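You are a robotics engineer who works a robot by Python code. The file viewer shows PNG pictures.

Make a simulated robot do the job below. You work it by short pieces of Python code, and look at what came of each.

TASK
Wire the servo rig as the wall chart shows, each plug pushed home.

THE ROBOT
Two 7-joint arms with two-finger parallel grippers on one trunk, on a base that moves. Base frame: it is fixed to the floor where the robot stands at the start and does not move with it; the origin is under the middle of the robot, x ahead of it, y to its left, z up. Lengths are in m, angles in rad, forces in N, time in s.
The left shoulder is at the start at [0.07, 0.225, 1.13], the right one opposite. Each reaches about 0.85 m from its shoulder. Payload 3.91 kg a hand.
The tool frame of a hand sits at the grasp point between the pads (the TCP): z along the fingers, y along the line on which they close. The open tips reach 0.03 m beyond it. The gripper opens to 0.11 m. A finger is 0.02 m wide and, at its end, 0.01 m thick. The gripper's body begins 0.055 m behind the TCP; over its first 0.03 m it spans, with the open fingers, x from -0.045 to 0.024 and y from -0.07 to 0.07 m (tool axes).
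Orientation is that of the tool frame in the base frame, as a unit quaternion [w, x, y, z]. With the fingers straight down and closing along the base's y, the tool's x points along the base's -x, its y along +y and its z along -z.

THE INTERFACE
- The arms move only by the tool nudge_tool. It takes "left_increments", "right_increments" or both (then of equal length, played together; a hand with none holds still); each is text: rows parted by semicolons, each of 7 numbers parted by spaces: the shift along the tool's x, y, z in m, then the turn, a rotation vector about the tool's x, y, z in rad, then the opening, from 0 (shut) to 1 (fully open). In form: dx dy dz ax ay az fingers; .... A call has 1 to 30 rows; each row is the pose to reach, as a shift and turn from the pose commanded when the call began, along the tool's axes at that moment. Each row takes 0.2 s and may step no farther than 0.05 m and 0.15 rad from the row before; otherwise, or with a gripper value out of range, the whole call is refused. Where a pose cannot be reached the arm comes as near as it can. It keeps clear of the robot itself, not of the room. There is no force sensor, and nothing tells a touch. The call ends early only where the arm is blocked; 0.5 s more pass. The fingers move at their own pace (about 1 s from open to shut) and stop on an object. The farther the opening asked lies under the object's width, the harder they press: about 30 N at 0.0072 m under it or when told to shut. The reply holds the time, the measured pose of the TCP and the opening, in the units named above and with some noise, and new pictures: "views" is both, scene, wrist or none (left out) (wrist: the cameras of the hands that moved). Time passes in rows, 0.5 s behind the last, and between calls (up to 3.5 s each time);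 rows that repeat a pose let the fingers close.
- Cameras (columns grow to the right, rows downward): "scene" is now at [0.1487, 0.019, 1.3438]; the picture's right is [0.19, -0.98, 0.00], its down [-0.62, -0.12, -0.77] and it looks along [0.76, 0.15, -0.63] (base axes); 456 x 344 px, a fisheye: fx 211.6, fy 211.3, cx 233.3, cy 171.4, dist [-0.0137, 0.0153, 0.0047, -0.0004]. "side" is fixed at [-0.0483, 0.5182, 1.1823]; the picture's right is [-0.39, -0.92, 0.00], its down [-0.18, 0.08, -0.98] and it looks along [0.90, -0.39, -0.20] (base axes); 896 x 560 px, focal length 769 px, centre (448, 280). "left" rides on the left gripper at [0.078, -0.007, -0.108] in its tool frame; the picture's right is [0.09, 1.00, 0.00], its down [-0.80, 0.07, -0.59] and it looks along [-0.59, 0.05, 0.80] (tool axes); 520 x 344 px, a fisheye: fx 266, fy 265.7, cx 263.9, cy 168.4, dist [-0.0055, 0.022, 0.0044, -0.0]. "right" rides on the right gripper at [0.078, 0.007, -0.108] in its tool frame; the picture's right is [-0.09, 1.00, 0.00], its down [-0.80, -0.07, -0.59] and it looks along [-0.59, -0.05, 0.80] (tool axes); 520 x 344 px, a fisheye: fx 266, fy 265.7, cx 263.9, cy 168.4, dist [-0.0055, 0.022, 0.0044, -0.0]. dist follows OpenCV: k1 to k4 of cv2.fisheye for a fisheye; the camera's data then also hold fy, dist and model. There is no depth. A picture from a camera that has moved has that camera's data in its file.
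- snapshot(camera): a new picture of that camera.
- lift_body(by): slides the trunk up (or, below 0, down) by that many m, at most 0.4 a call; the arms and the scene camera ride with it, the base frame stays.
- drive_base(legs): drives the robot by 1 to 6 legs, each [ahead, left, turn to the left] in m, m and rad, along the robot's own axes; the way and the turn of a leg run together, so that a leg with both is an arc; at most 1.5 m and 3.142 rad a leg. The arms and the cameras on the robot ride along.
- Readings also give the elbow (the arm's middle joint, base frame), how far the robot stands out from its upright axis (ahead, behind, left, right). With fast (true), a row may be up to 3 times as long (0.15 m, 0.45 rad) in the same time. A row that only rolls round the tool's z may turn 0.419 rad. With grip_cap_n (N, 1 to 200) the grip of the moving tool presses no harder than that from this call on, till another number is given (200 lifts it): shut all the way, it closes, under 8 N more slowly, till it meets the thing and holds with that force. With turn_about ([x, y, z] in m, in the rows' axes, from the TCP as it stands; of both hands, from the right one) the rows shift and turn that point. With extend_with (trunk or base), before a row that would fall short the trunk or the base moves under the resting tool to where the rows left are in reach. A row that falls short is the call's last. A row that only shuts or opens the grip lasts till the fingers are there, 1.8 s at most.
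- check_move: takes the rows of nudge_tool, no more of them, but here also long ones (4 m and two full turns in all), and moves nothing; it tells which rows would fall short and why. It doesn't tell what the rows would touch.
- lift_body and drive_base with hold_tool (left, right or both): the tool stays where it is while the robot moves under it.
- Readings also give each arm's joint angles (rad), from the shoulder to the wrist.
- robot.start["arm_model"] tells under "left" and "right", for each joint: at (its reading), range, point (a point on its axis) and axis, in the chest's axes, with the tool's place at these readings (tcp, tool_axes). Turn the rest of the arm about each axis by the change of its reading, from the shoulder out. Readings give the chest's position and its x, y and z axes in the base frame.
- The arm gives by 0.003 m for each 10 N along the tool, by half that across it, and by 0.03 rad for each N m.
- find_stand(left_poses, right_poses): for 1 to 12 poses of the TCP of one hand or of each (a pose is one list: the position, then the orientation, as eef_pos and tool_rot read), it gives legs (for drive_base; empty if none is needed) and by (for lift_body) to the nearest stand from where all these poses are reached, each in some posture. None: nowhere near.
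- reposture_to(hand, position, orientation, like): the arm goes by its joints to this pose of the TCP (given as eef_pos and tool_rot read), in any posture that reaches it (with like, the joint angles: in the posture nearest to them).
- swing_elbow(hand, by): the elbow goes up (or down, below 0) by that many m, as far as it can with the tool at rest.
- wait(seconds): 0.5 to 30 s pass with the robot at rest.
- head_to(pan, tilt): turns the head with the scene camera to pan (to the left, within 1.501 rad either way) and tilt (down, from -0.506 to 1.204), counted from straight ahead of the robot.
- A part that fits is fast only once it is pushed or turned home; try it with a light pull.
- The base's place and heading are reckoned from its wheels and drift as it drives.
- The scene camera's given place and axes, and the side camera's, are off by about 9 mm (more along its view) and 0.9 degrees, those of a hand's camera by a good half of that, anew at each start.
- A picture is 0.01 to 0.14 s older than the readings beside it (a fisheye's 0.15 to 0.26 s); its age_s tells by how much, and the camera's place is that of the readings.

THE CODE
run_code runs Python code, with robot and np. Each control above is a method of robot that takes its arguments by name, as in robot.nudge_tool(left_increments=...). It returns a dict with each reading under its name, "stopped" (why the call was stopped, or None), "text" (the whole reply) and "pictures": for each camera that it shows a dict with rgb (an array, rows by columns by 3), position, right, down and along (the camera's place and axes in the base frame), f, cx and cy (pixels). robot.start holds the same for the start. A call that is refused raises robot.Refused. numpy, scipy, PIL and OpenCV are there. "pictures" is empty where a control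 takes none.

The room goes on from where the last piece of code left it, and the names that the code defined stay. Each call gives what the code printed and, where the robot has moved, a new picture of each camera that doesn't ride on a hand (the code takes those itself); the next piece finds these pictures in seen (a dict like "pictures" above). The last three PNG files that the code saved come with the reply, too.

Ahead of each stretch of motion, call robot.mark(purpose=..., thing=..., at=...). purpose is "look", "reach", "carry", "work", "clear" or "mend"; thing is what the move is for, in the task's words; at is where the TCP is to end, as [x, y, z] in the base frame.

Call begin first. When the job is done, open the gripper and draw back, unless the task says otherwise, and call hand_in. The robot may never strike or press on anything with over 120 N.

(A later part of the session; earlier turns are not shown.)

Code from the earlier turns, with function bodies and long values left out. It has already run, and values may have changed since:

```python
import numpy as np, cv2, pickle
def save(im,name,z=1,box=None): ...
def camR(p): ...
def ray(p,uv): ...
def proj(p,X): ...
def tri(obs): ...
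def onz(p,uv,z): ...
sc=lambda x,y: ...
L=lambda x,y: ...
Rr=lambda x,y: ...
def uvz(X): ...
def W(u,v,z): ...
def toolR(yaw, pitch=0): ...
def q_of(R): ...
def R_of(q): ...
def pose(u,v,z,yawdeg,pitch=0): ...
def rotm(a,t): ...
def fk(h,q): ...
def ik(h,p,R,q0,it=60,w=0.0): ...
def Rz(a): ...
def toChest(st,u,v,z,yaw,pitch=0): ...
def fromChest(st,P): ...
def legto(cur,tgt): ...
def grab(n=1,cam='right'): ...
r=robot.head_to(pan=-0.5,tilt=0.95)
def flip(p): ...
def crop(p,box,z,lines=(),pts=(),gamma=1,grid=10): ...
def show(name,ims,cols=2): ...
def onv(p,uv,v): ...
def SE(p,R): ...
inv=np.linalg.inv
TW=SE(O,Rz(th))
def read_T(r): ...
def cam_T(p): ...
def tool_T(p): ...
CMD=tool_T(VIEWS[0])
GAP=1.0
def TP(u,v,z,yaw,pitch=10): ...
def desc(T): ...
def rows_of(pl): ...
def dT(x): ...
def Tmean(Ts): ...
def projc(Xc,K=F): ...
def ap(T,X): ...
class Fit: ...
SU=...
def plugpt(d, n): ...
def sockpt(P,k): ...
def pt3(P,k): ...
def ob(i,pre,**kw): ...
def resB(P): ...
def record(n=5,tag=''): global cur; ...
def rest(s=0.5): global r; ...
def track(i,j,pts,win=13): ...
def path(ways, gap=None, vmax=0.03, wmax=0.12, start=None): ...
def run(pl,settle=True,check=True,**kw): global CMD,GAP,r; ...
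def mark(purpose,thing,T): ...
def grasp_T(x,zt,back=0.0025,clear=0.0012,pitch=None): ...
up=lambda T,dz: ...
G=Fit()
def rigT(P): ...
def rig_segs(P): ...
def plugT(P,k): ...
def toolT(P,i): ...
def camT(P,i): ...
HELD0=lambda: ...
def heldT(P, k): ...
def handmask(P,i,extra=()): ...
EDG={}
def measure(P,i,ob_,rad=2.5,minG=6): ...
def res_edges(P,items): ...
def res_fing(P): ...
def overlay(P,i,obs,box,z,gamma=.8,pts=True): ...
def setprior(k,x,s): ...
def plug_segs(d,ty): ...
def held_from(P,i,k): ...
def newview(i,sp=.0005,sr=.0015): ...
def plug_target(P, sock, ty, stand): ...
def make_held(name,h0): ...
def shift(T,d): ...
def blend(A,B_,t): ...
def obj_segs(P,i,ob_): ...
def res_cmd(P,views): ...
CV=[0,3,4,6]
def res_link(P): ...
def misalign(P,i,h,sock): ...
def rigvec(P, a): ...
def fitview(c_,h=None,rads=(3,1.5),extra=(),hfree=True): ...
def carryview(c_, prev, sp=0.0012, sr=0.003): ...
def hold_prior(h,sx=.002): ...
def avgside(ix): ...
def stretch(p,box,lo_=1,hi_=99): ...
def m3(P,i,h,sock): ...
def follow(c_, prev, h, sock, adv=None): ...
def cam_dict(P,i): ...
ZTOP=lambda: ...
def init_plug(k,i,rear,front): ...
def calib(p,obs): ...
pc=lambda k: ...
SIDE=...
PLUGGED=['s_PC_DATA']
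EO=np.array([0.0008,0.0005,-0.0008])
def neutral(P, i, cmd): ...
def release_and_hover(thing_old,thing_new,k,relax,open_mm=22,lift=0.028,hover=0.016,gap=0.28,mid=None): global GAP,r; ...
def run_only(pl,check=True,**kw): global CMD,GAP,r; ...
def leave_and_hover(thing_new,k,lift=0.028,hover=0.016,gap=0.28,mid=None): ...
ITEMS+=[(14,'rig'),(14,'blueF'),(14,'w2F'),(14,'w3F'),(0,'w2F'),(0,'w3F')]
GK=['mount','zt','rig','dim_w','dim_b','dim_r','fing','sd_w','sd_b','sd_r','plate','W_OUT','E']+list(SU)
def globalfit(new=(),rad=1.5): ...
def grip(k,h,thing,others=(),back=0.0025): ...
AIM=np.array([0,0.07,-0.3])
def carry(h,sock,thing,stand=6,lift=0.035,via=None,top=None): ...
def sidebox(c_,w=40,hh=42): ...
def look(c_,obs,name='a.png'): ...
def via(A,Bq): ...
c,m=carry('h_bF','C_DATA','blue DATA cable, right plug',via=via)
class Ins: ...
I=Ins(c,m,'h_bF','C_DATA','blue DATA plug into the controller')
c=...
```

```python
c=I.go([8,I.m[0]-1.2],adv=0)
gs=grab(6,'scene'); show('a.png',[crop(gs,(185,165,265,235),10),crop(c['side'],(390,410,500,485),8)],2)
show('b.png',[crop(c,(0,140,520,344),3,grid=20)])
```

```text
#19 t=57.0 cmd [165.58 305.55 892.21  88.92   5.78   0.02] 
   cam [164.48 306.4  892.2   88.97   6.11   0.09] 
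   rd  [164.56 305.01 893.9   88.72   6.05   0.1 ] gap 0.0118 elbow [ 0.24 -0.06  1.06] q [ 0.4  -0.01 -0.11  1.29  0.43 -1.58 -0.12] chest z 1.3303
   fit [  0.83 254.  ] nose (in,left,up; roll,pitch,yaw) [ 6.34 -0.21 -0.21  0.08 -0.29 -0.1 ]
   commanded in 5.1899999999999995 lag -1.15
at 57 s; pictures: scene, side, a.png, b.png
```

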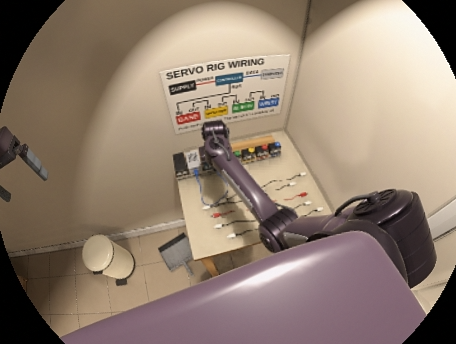

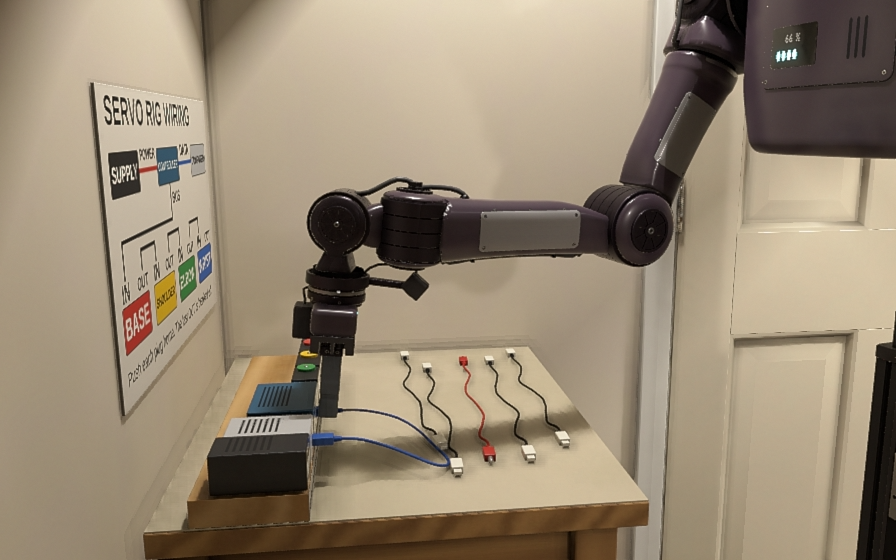

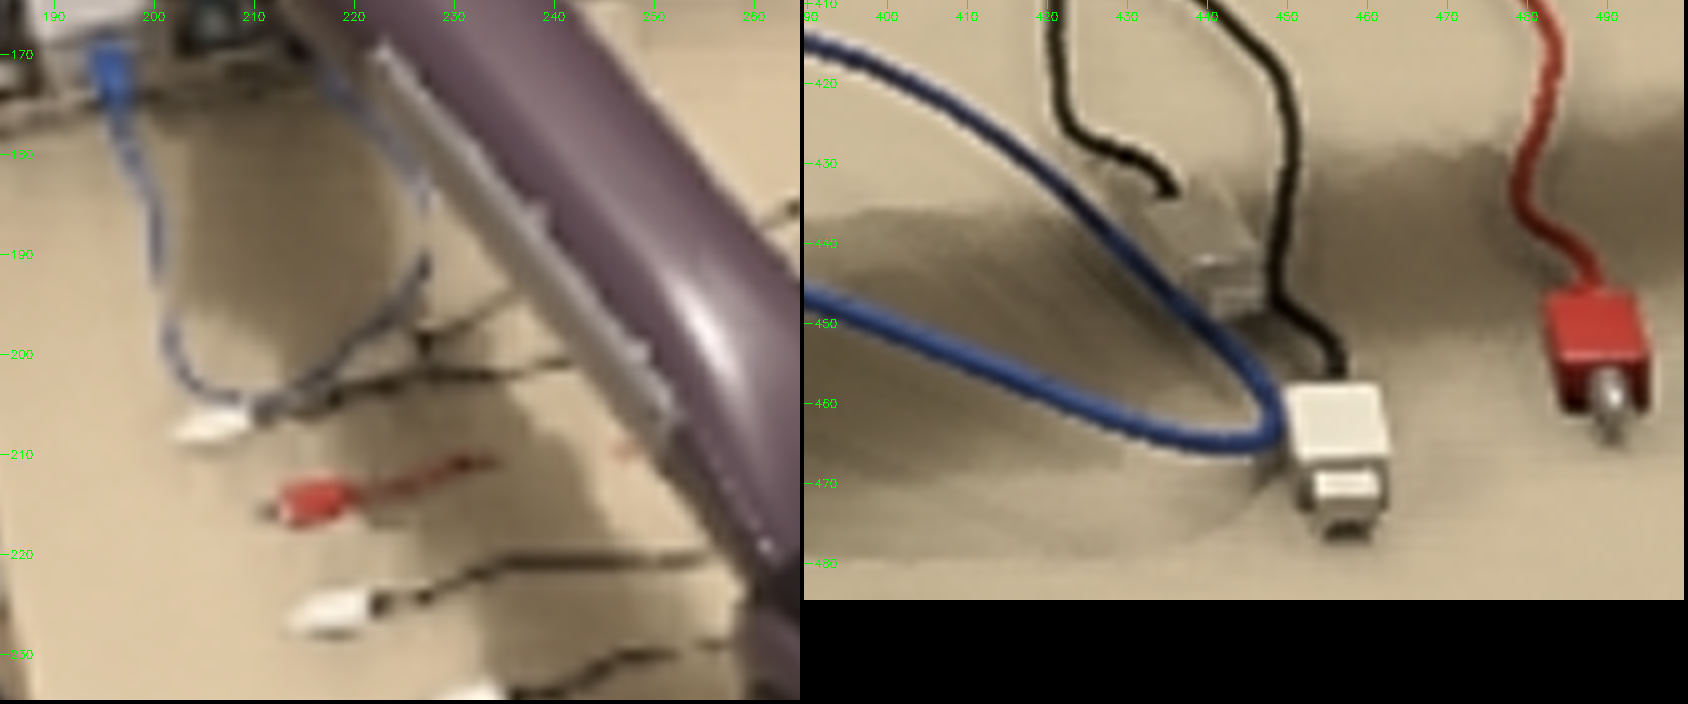

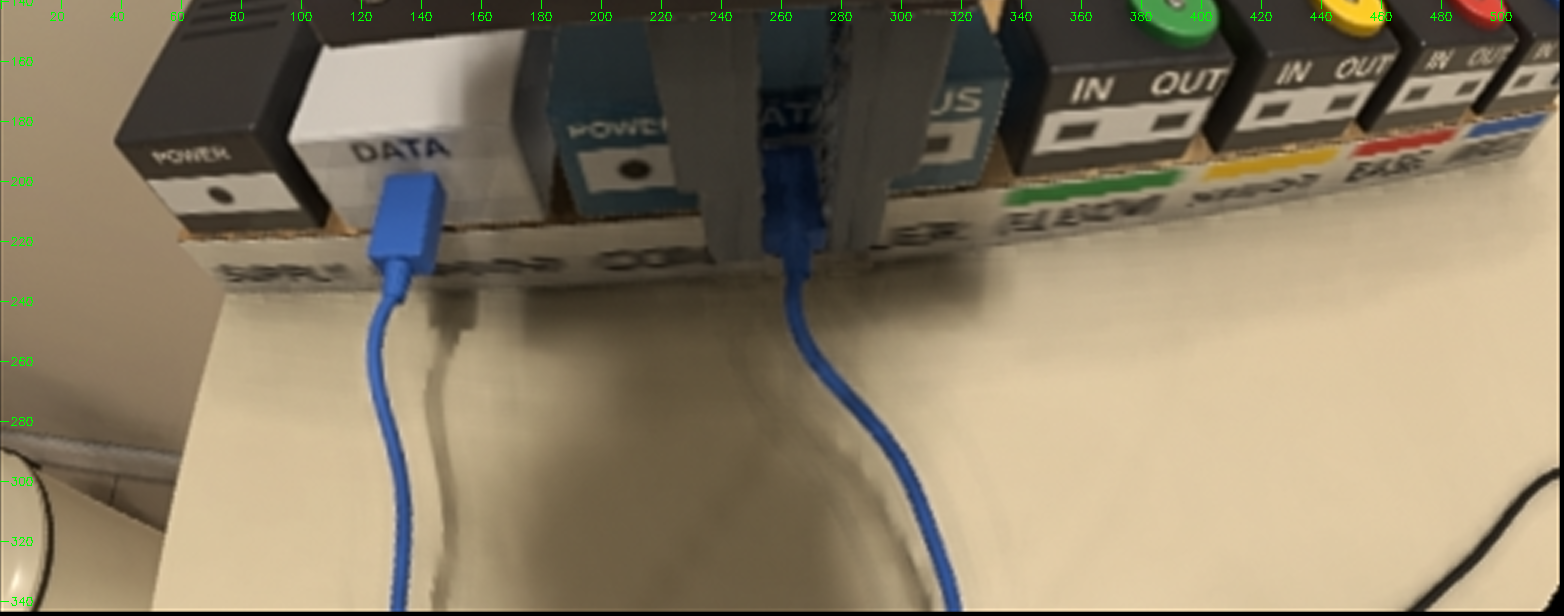

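```python
a=onz(SIDE,(437.3,435.3),ZTOP()); b=onz(SIDE,(441.5,442),ZTOP()); print(a,b,np.degrees(np.arctan2(*(b-a)[[1,0]])))
G.add('w1Nb',[*((a+b)/2)[:2],np.radians(192)],[.004,.003,.3])
I.release(22)
c=leave_and_hover('first bus cable, left plug','w1Nb',hover=0.032,gap=0.22,mid=0.915); c['occ']=list(PLUGGED); newview(c['i'])
show('a.png',[overlay(G.v,c['i'],['rig','w1Nb','w2N','redN'],(100,135,420,344),5)])
show('b.png',[crop(c['side'],(390,390,500,485),10)])
```

```text
[0.1634 0.1843 0.8273] [0.1433 0.182  0.8273] -173.27148632489195
   gap 0.0219
right hand would fall short: row 6, 7, 8, 9, 10, 11, 12, 13, 14, 15, 16, 17, 18 (row 6: the arm would meet the robot's body; short by 0.007 m and 0.122 rad; another posture of the arm reaches the last pose; with extend_with the robot looks for a place from which the rows are in reach)
Traceback (most recent call last):
  File "code38", line 5, in <module>
    c=leave_and_hover('first bus cable, left plug','w1Nb',hover=0.032,gap=0.22,mid=0.915); c['occ']=list(PLUGGED); newview(c['i'])
  File "code33", line 34, in leave_and_hover
    return run(path([w1,w2,w3,Th],gap=[GAP,GAP,gap,gap],vmax=[.012,.025,.035,.02]))
  File "code19", line 20, in run
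    if c_['text']!='every row is in reach': print(c_['text']); raise RuntimeError('falls short')
                                                               ^^^^^^^^^^^^^^^^^^^^^^^^^^^^^^^^^
RuntimeError: falls short
at 58 s; pictures: scene, side
```

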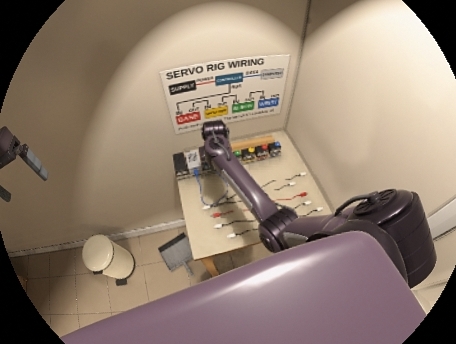

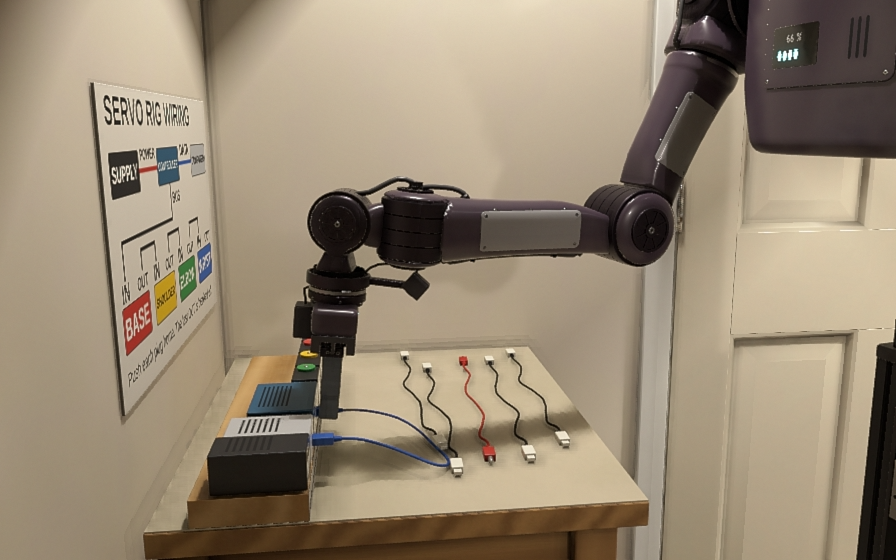

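```python
def chest_T(dz=0): return inv(TW)@SE(np.array(r['chest position'])+[0,0,dz],np.array(r['chest axes']).T)
def sim(pl,q=None,dz=0,verbose=False):
    q=np.array(r['right_joint angles'] if q is None else q); C=inv(chest_T(dz)); out=[]
    for T,g in pl:
        D=C@T; q,e=ik('right',D[:3,3],D[:3,:3],q,it=30); x,R,P,A=fk('right',q)
        cam=x+R@np.array([.078,.007,-.108]); a,b=P[3],P[4]; t=np.clip((cam-a)@(b-a)/((b-a)@(b-a)),0,1); d=np.linalg.norm(cam-a-t*(b-a)); out.append((d,e,q.copy()))
        if verbose: print(desc(T)[:5],q.round(2),round(d,4))
    return out
Tn=CMD.copy(); Tg=grasp_T(G.v['w1Nb'],G.v['zt'][0]); Th=shift(up(Tg,.032),EO)
w1=shift(Tn,rigvec(G.v,[-2,0,14])); w2=blend(Tn,Th,.1); w2[2,3]=Tn[2,3]+.028; w2[1,3]=Tn[1,3]-.02; w3=blend(Tn,Th,.9); w3[2,3]=.915
pl=path([w1,w2,w3,Th],vmax=[.012,.025,.035,.02]); o=sim(pl,verbose=True)
for dz in(0.03,0.06,0.09): print(dz,min(a[0] for a in sim(pl,dz=dz)))
for name,T0,T1 in [('w4N',TP(.146,.04,.885,178,6),TP(.29,.28,.893,89,6)),('w3N',TP(.11,.09,.885,178,6),TP(.26,.28,.893,89,6)),('w4F',TP(.485,.03,.885,0,6),TP(.377,.28,.893,89,6)),('w1F',TP(.497,.196,.851,0,6),TP(.41,.31,.893,89,6)),('red',TP(.115,.133,.885,178,6),TP(.027,.312,.893,89,6))]:
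    pl=[(blend(T0,T1,t),0) for t in np.linspace(0,1,15)]
    for dz in(0,0.04,0.07):
        o=sim(pl[::-1],dz=dz); print(name,dz,'min cam-forearm',round(min(a[0] for a in o),4),'err',round(max(a[1] for a in o),4),'q4 min',round(min(a[2][3] for a in o),2),'q5',np.round([min(a[2][4] for a in o),max(a[2][4] for a in o)],2),'q2 min',round(min(a[2][1] for a in o),2))
```

```text
[165.59 305.68 899.34  88.92   5.78] [ 0.42 -0.   -0.12  1.28  0.43 -1.6  -0.12] 0.0797
[165.4  299.64 910.14  91.82   5.78] [ 0.4   0.01 -0.12  1.34  0.42 -1.64 -0.15] 0.0768
[165.01 287.64 919.48  98.69   5.79] [ 0.36  0.01 -0.12  1.42  0.37 -1.68 -0.23] 0.074
[164.6  279.8  919.81 105.57   5.81] [ 0.33  0.01 -0.1   1.46  0.32 -1.69 -0.31] 0.0743
[164.19 272.32 919.38 112.44   5.82] [ 0.3  -0.   -0.07  1.49  0.26 -1.7  -0.39] 0.0755
[163.77 264.84 918.94 119.31   5.84] [ 0.28 -0.02 -0.05  1.52  0.21 -1.71 -0.48] 0.0773
[163.36 257.36 918.51 126.19   5.86] [ 0.25 -0.03 -0.03  1.55  0.15 -1.71 -0.57] 0.0797
[162.95 249.88 918.07 133.06   5.87] [ 0.23 -0.04 -0.01  1.58  0.1  -1.72 -0.65] 0.0823
[162.53 242.39 917.64 139.93   5.89] [ 0.21 -0.06  0.01  1.6   0.05 -1.73 -0.74] 0.0851
[162.12 234.91 917.2  146.81   5.91] [ 0.19 -0.07  0.04  1.63 -0.01 -1.75 -0.83] 0.0882
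[161.71 227.43 916.77 153.68   5.92] [ 0.17 -0.09  0.06  1.65 -0.06 -1.76 -0.91] 0.0914
[161.29 219.95 916.34 160.56   5.94] [ 0.16 -0.1   0.08  1.67 -0.11 -1.77 -1.  ] 0.0948
[160.88 212.47 915.9  167.43   5.96] [ 0.14 -0.12  0.1   1.68 -0.16 -1.78 -1.09] 0.0984
[160.46 204.99 915.47 174.3    5.97] [ 0.13 -0.14  0.11  1.7  -0.21 -1.8  -1.18] 0.102
[ 160.05  197.5   915.03 -178.82    5.98] [ 0.11 -0.15  0.13  1.72 -0.26 -1.81 -1.27] 0.1056
[ 159.69  190.41  897.7  -172.78    5.99] [ 0.09 -0.16  0.14  1.69 -0.31 -1.78 -1.34] 0.1109
[ 159.47  186.16  886.48 -169.19    6.  ] [ 0.08 -0.16  0.14  1.68 -0.34 -1.76 -1.38] 0.114
[ 159.4   184.75  882.74 -168.      6.  ] [ 0.07 -0.15  0.14  1.67 -0.34 -1.75 -1.39] 0.115
0.03 0.08077105816455855
0.06 0.0873176076525468
0.09 0.09385287230562982
w4N 0 min cam-forearm 0.0798 err 0.0 q4 min 1.44 q5 [-0.22  0.36] q2 min -0.12
w4N 0.04 min cam-forearm 0.0883 err 0.0 q4 min 1.34 q5 [-0.28  0.33] q2 min -0.11
w4N 0.07 min cam-forearm 0.0946 err 0.0 q4 min 1.25 q5 [-0.31  0.31] q2 min -0.1
w3N 0 min cam-forearm 0.0791 err 0.0 q4 min 1.44 q5 [-0.19  0.38] q2 min -0.1
w3N 0.04 min cam-forearm 0.0878 err 0.0 q4 min 1.34 q5 [-0.25  0.35] q2 min -0.08
w3N 0.07 min cam-forearm 0.0942 err 0.0 q4 min 1.25 q5 [-0.28  0.33] q2 min -0.07
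w4F 0 min cam-forearm 0.0734 err 0.0 q4 min 1.39 q5 [0.28 0.97] q2 min 0.09
w4F 0.04 min cam-forearm 0.0829 err 0.0 q4 min 1.29 q5 [0.25 0.96] q2 min -0.03
w4F 0.07 min cam-forearm 0.0906 err 0.0 q4 min 1.2 q5 [0.23 0.92] q2 min -0.12
w1F 0 min cam-forearm 0.0835 err 0.0 q4 min 1.21 q5 [0.23 0.96] q2 min 0.17
w1F 0.04 min cam-forearm 0.0931 err 0.0 q4 min 1.1 q5 [0.21 0.92] q2 min 0.13
w1F 0.07 min cam-forearm 0.1003 err 0.0 q4 min 0.99 q5 [0.18 0.86] q2 min 0.1
red 0 min cam-forearm 0.0814 err 0.0 q4 min 0.96 q5 [-0.24  0.47] q2 min -0.18
red 0.04 min cam-forearm 0.0895 err 0.0001 q4 min 0.83 q5 [-0.33  0.44] q2 min -0.21
red 0.07 min cam-forearm 0.0957 err 0.0 q4 min 0.69 q5 [-0.37  0.4 ] q2 min -0.23
at 58 s; pictures: none, as the robot has not moved
```

```python
def chk(ws,dz=0):
    pl=[(up(T,-dz),GAP) for T in ws]; return robot.check_move(right_increments=rows_of(pl))['text']
DZ=0.04
w0=up(CMD,DZ); w2=blend(w0,Th,.3); w2[2,3]=.925
print(chk([CMD,w0,w2,w3,Th],DZ))
print(chk([CMD,w0,TP(.146,.04,.895,178,6),TP(.146,.04,.851,178,6),TP(.146,.04,.89,178,6),TP(.29,.3,.893,89,6),TP(.29,.28,.921,89,6)],DZ))
print(chk([CMD,w0,TP(.29,.28,.921,89,6),TP(.485,.03,.89,0,6),TP(.485,.03,.851,0,6),TP(.485,.03,.89,0,6),TP(.377,.3,.893,89,6),TP(.377,.28,.921,89,6),TP(.115,.133,.895,178,6),TP(.027,.315,.893,89,6)],DZ))
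```

```text
every row is in reach
every row is in reach
every row is in reach
at 58 s; pictures: scene, side
```

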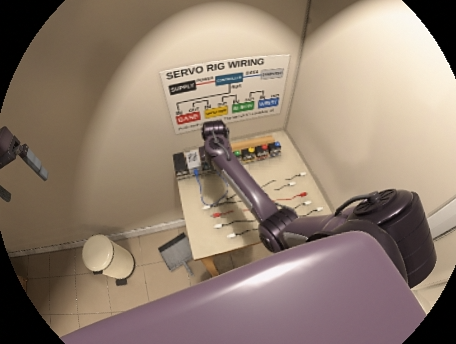

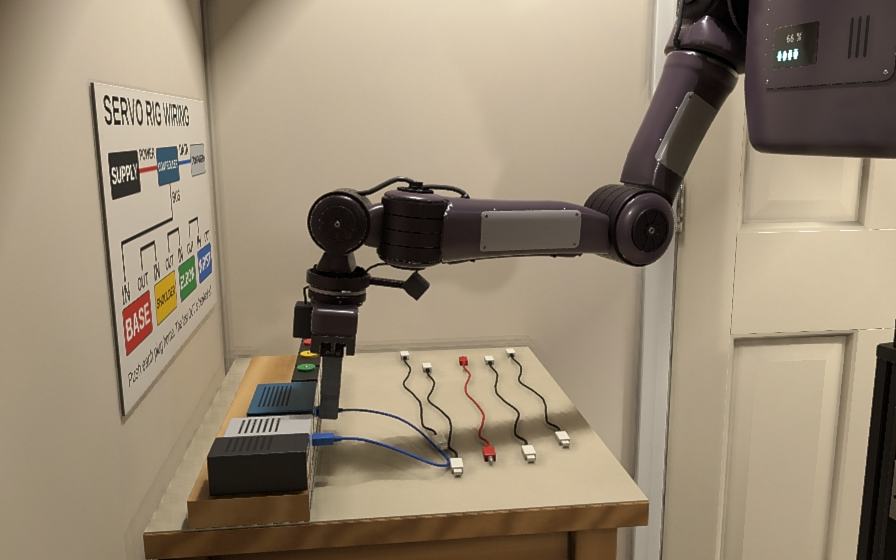

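```python
mark('clear','blue DATA plug',up(CMD,DZ))
r=robot.lift_body(by=DZ); CMD=up(CMD,DZ); print(r['stopped'],r['chest position'],desc(inv(TW)@read_T(r)),desc(CMD))
mark('reach','first bus cable, left plug',Tg)
w2=blend(CMD,Th,.8); w2[2,3]=.912
c=run(path([w2,Th],gap=0.23,vmax=[.03,.02])); c['occ']=list(PLUGGED); newview(c['i'])
show('a.png',[overlay(G.v,c['i'],['rig','w1Nb','w2N','redN'],(100,135,420,344),5)])
show('b.png',[crop(c['side'],(390,390,500,485),10)])
```

```text
None [0.4845, -0.2503, 1.3696] [162.92 304.23 932.    88.66   5.96   0.17] [165.6  306.7  932.21  88.92   5.78   0.02]
#20 t=63.4 cmd [ 159.4   184.75  882.74 -168.      6.     -0.  ] 
   cam [ 158.08  183.12  881.73 -168.12    5.93    0.01] 
   rd  [ 158.28  182.44  882.6  -168.26    5.96    0.11] gap 0.0249 elbow [ 0.22 -0.17  1.07] q [ 0.06 -0.12  0.15  1.57 -0.46 -1.64 -1.28] chest z 1.3698
at 63 s; pictures: scene, side, a.png, b.png
```

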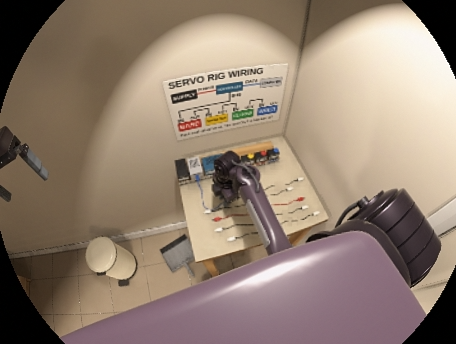

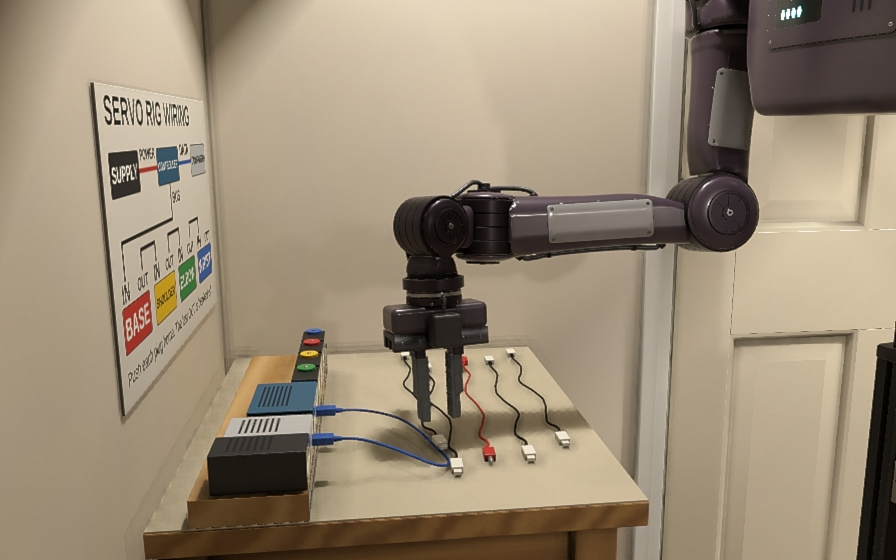

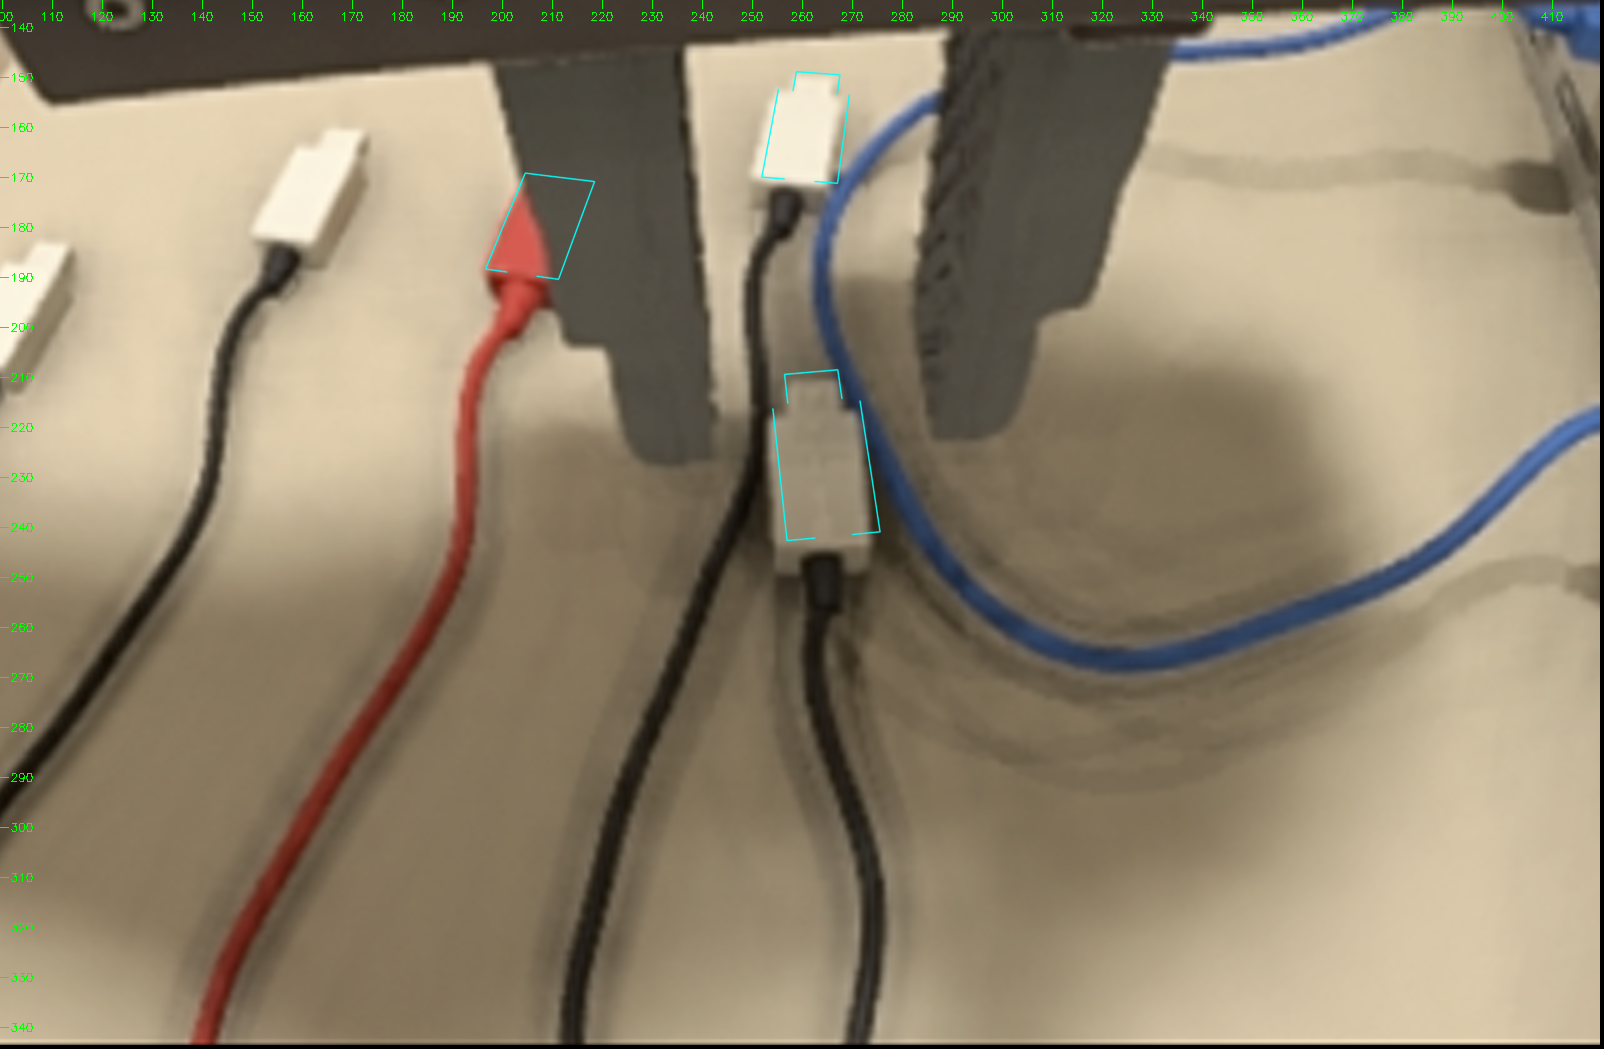

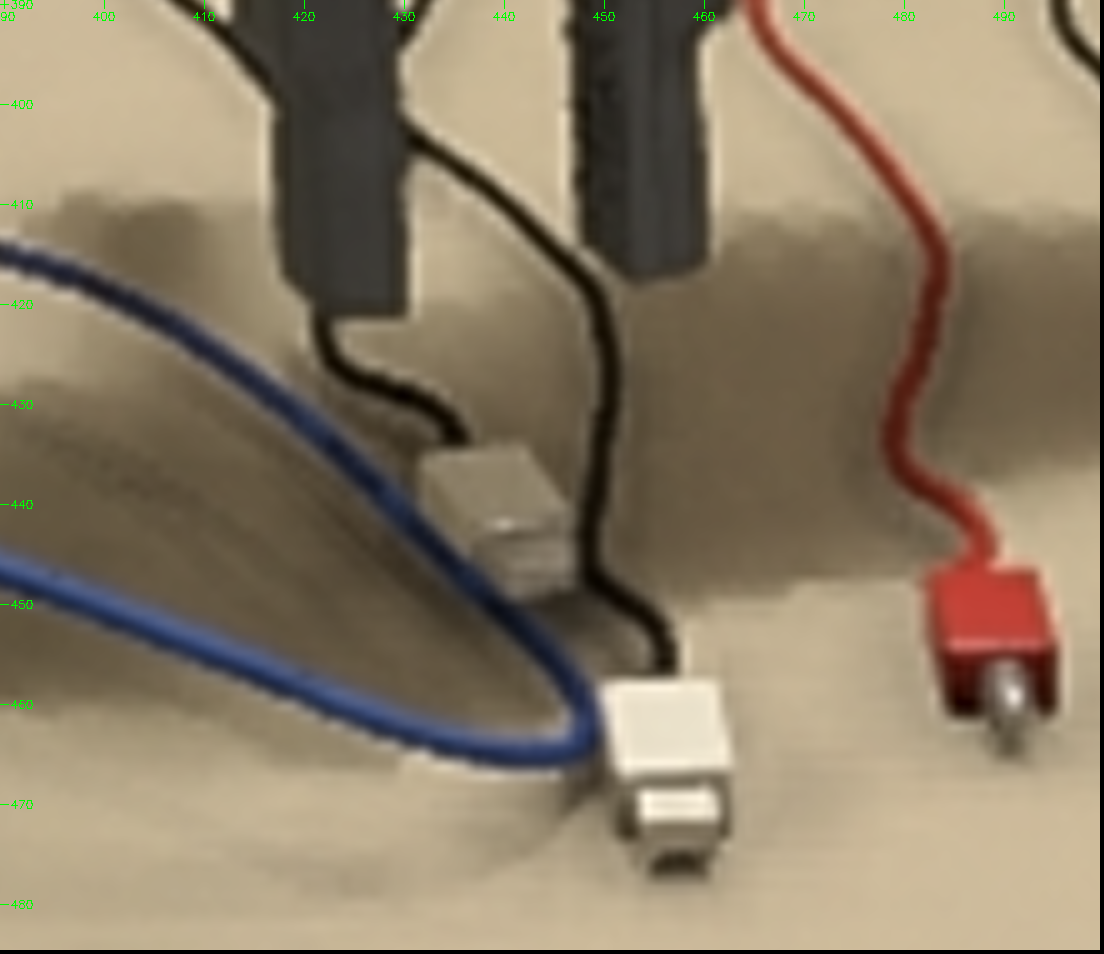

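```python
i=20
init_plug('w1Nb',i,(263.5,243),(262,216.3))
its=[(i,'rig'),(i,'w3N'),(i,'redN'),(i,'w4N')]
for rad in(2.5,1.5):
    print([measure(G.v,*it,rad=rad) for it in its]); G.solve(lambda P:res_edges(P,its),keys=['v20'])
for k in['w1Nb','w2N']:
    if k=='w2N': G.add('w2Nb',G.v['w2N'].copy(),[.003,.003,.2]); k='w2Nb'
    for rad in(2.5,1.5): measure(G.v,i,k,rad,minG=4); G.solve(lambda P:res_edges(P,[(i,k)]),keys=[k])
    print(k,G.v[k],np.degrees(G.v[k][2]))
print(desc(toolT(G.v,i)),desc(CMD))
cd=cam_dict(G.v,i); zt=G.v['zt'][0]
def rel(k,X): return (ap(inv(plugT(G.v,k)),X)*1000+[0,0,4]).round(1)
print('w2 cable',[rel('w1Nb',onz(cd,a,zt+.002)) for a in[(250.5,200),(251.5,220),(249,235),(243.5,247),(237,263),(230,280),(223,297),(217,320)]])
print('w1 cable',[rel('w1Nb',onz(cd,a,zt+.003)) for a in[(264,255),(262.5,270),(267,287),(273,305),(274.5,320)]])
sp=np.array([(335,409.5),(350,409.3),(370,411),(390,415),(400,418.7),(410,424),(420,431),(430,440.5),(440,450.5),(446,457),(448.5,461),(447,464),(441,465),(430,463.7),(410,456),(390,447)],float)
sp=np.concatenate([np.linspace(sp[j],sp[j+1],20) for j in range(len(sp)-1)])
def tri_curve(cd,uv,sp):
    o,d=ray(cd,uv); X=o+np.linspace(.05,.35,1500)[:,None]*d; X=X[(X[:,2]>zt)&(X[:,2]<zt+.06)]; D=np.linalg.norm(proj(SIDE,X)[:,None]-sp[None],axis=2).min(1); return X[D.argmin()],D.min()
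for a in[(285,155.5),(275,162),(267,172),(263.7,188),(267,205),(273,220),(280,235),(291,250),(305,262),(325,266.5),(350,260),(380,249)]:
    X,d=tri_curve(cd,a,sp); print(a,(X*1000).round(1),round(d,1),'w1',rel('w1Nb',X),'w2',rel('w2Nb',X))
show('a.png',[overlay(G.v,i,['w1Nb','w2Nb'],(225,140,315,280),8)])
```

```text
[74, 24, 5, 26]
[96, 24, 5, 26]
w1Nb [ 0.1548  0.183  -2.9805] -170.77250004331182
w2Nb [0.0881 0.173  3.0927] 177.20072010013433
[ 158.5   183.53  883.33 -168.23    5.87    0.05] [ 159.4   184.75  882.74 -168.      6.     -0.  ]
w2 cable [array([31.6,  7.9,  2. ]), array([12.9,  7.8,  2. ]), array([ 0.1, 10.1,  2. ]), array([-9.5, 14.2,  2. ]), array([-21.7,  18.8,   2. ]), array([-34. ,  23.6,   2. ]), array([-45.8,  28.1,   2. ]), array([-61.2,  31.7,   2. ])]
w1 cable [array([-16.9,   0.3,   3. ]), array([-28.,   2.,   3.]), array([-40.2,  -0.2,   3. ]), array([-52.7,  -3.2,   3. ]), array([-62.6,  -3.4,   3. ])]
(285, 155.5) [ 95.5 194.5 844.2] 0.0 w1 [ 56.7 -20.8  24.8] w2 [ -6.3 -21.9  24.8]
(275, 162) [ 94.8 186.8 835.4] 0.1 w1 [ 58.6 -13.4  16.1] w2 [ -6.  -14.2  16.1]
(267, 172) [ 96.5 180.6 824.6] 0.0 w1 [57.9 -6.9  5.2] w2 [-8.  -8.   5.2]
(263.7, 188) [110.3 179.2 819.8] 0.0 w1 [44.6 -3.3  0.4] w2 [-21.8  -7.3   0.4]
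(267, 205) [128.3 183.5 821.3] 0.1 w1 [26.1 -4.7  1.9] w2 [-39.6 -12.5   1.9]
(273, 220) [143.  189.2 823.4] 0.0 w1 [10.6 -8.   4.1] w2 [-54.  -18.9   4.1]
(280, 235) [156.6 195.1 825.7] 0.2 w1 [ -3.7 -11.6   6.4] w2 [-67.3 -25.5   6.4]
(291, 250) [170.2 203.  830.6] 0.2 w1 [-18.4 -17.2  11.3] w2 [-80.5 -34.   11.3]
(305, 262) [180.  211.9 834.7] 0.1 w1 [-29.6 -24.5  15.3] w2 [-89.9 -43.4  15.3]
(325, 266.5) [185.  223.4 840.6] 0.1 w1 [-36.4 -35.   21.3] w2 [-94.3 -55.2  21.3]
(350, 260) [183.5 237.2 848. ] 0.2 w1 [-37.  -48.8  28.7] w2 [-92.1 -68.8  28.7]
(380, 249) [179.1 254.5 854.7] 0.2 w1 [-35.4 -66.6  35.3] w2 [-86.9 -85.8  35.3]
at 63 s; pictures: a.png
```

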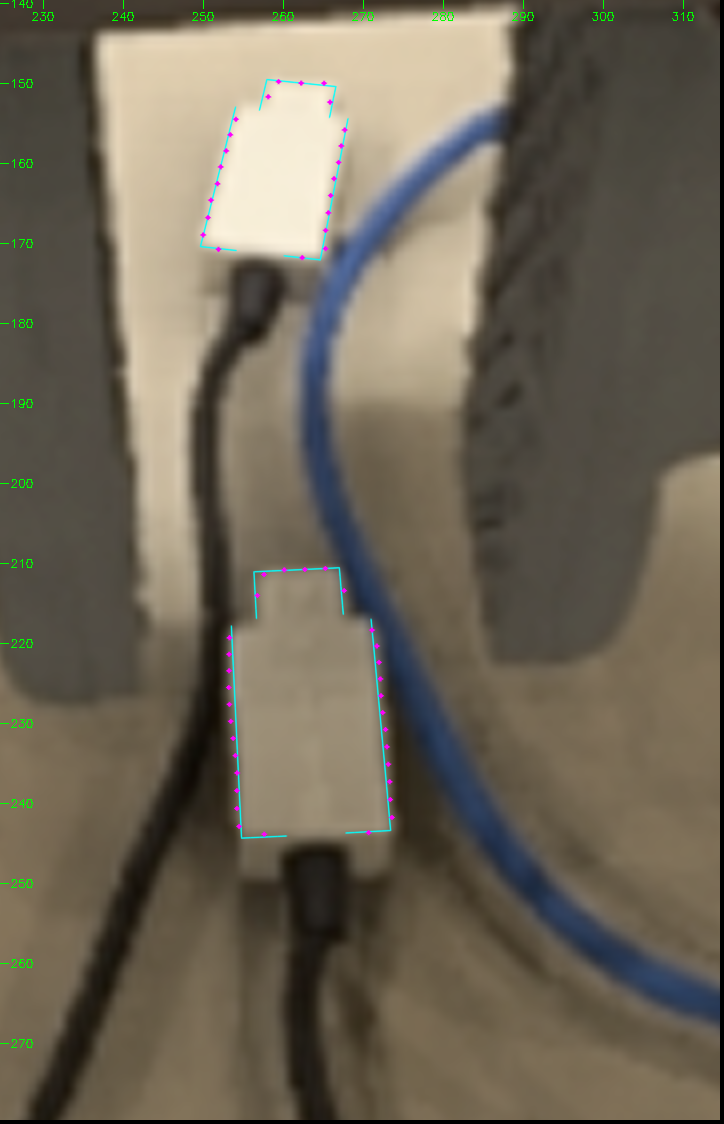

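```python
k='w1Nb'; off=CMD[:3,3]-toolT(G.v,20)[:3,3]; print(off)
Tg=shift(grasp_T(G.v[k],zt,clear=0.0009,pitch=1),off); fw=plugT(G.v,k)[:3,0]; lf=plugT(G.v,k)[:3,1]
Tb=shift(Tg,-0.036*fw)
mark('reach','first bus cable, left plug',Tg)
pl=path([up(Tb,0.026),up(Tb,0.002),shift(Tb,0.004*fw),Tg],gap=17/110,vmax=[.02,.012,.006,.008])
c=run(pl); c['occ']=list(PLUGGED); carryview(c,20)
show('a.png',[overlay(G.v,c['i'],['w1Nb','w2Nb'],(180,135,350,290),8,pts=False)])
show('b.png',[crop(c['side'],(390,400,500,485),10)])
```

```text
[ 0.0009  0.0012 -0.0006]
#21 t=66.3 cmd [ 158.37  184.7   849.89 -170.77    1.     -0.  ] 
   cam [ 157.91  183.51  849.24 -170.79    1.13    0.14] 
   rd  [ 157.41  183.65  849.8  -171.01    1.02    0.29] gap 0.0168 elbow [ 0.26 -0.16  1.07] q [ 0.06 -0.01 -0.    1.48 -0.39 -1.54 -1.15] chest z 1.3698
at 66 s; pictures: scene, side, a.png, b.png
```

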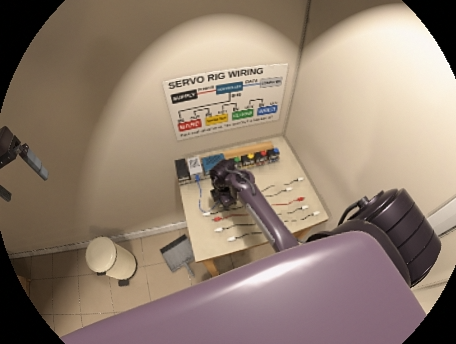

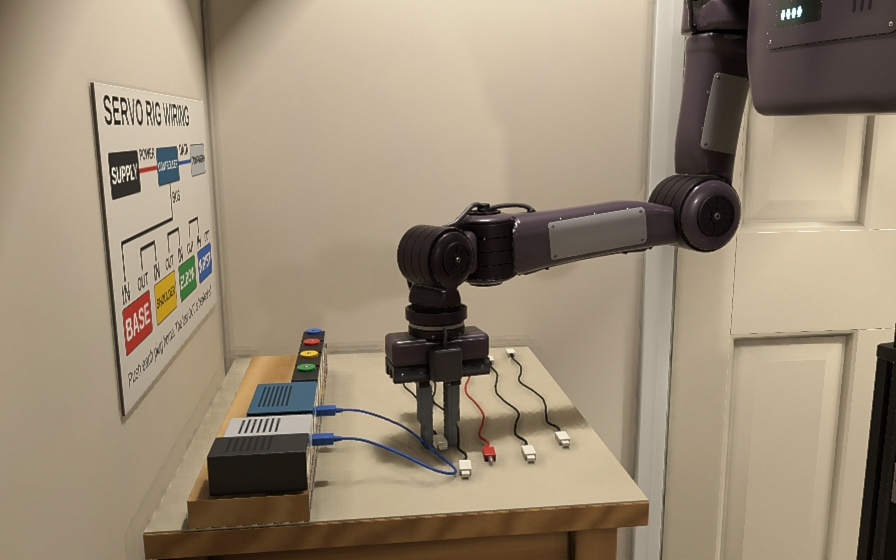

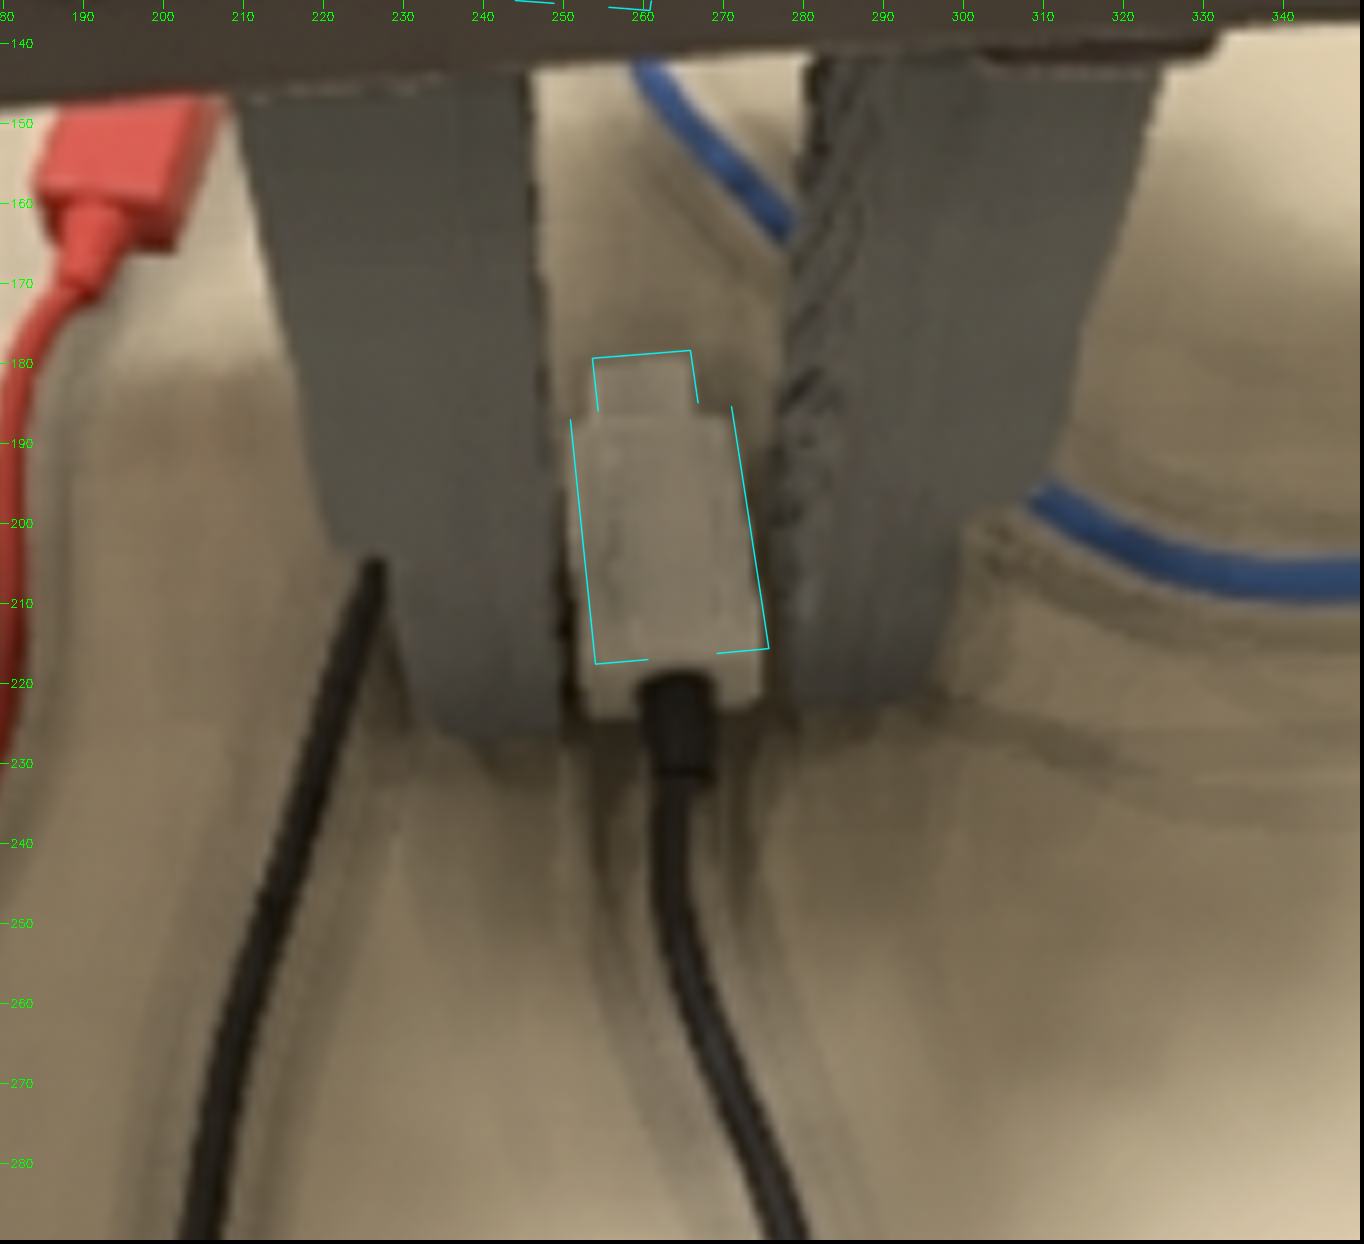

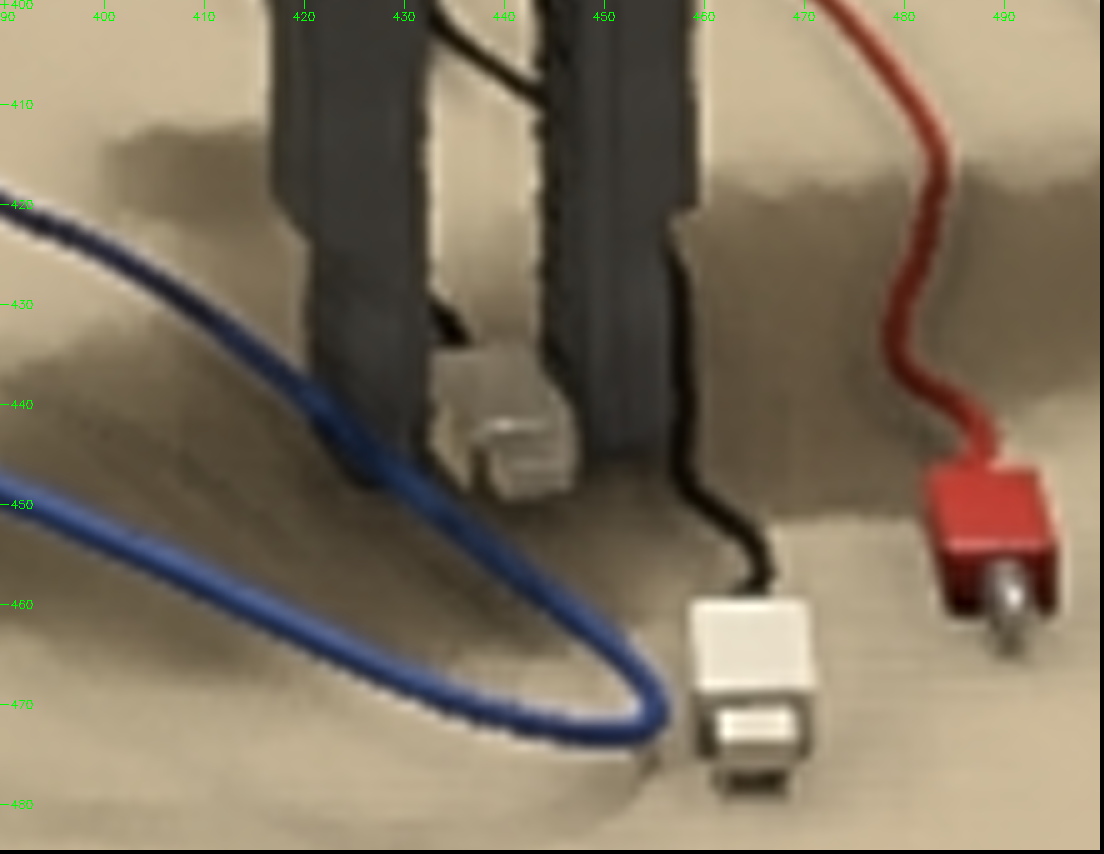

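```python
def close_on(k,h,i0,off,others=()):
    c_=run([(CMD,0.0)],check=False); i=c_['i']; c_['occ']=list(PLUGGED); carryview(c_,i0)
    its=[(i,'rig')]+[(i,o) for o in others]; Tp=shift(c_['cmd'],-off)
    for rad in(2.5,1.5):
        for it in its: measure(G.v,*it,rad=rad)
        e=G.solve(lambda P:np.r_[res_edges(P,its) if sum(len(EDG[a]) for a in its) else [],(toolT(P,i)[:3,3]-Tp[:3,3])/.0003],keys=['v%d'%i],nfev=10)
    h0=held_from(G.v,i,k); print('   tool',desc(toolT(G.v,i)),'n',len(e),'plug in tool',(h0*1000).round(2))
    h0[1]=0; h0[3]=0; h0[5]=0; G.add(h,h0,[.001,.0002,.0001,.004,.004,.006]); measure(G.v,i,h,1.8,minG=4); G.solve(lambda P:res_edges(P,[(i,h)]),keys=[h]); print('   held',(G.v[h]*1000).round(2))
    G.add(h,G.v[h].copy(),[.0004,.0002,.0001,.004,.004,.006])
    show('c.png',[overlay(G.v,i,[h],(225,155,305,240),8,gamma=.6),crop(c_['side'],sidebox(c_),8,gamma=.7)])
    assert 0.010<c_['gap']<0.014
    return c_
G.v['E'][:3]=[-.0009,-.0011,.0005]
c=close_on('w1Nb','h_w1N',21,off,others=['w3N','redN'])
def via(A,Bq):
    w=blend(A,Bq,.5); w[:3,3]=[0.203,0.222,Bq[2,3]+0.004]; return [w]
AIM=np.array([0,-0.05,-0.28])
c,m=carry('h_w1N','C_BUS','first bus cable, left plug',via=via,lift=0.04); look(c,['rig','h_w1N'])
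```

```text
#22 t=67.6 cmd [ 158.37  184.7   849.89 -170.77    1.     -0.  ] 
   cam [ 157.78  183.42  849.24 -170.77    1.05    0.1 ] 
   rd  [ 157.37  183.43  849.8  -171.01    1.02    0.18] gap 0.0121 elbow [ 0.26 -0.16  1.07] q [ 0.06 -0.01 -0.01  1.48 -0.39 -1.54 -1.15] chest z 1.3698
   tool [ 157.35  183.85  850.62 -170.91    1.      0.1 ] n 61 plug in tool [ -2.19   0.35  27.33  -1.83 -87.25   2.26]
   held [ -1.88   0.14  27.33  -0.28 -87.19   2.2 ]
#23 t=72.3 cmd [197.57 296.   891.1   88.85   1.     0.01] 
   cam [196.02 295.15 890.84  88.84   1.05   0.02] 
   rd  [196.56 294.63 892.3   88.9    1.01  -0.18] gap 0.0121 elbow [ 0.24 -0.07  1.1 ] q [ 0.39 -0.   -0.01  1.18  0.34 -1.56 -0.13] chest z 1.3697
   fit [  0.82 249.  ] held [ -1.88   0.16  27.33  -0.3  -87.17   2.5 ] 
   nose (in,left,up; roll,pitch,yaw) [-5.54 -0.14 -0.92 -0.08 -0.01  0.01]
at 72 s; pictures: scene, side, c.png, a.png, b.png
```

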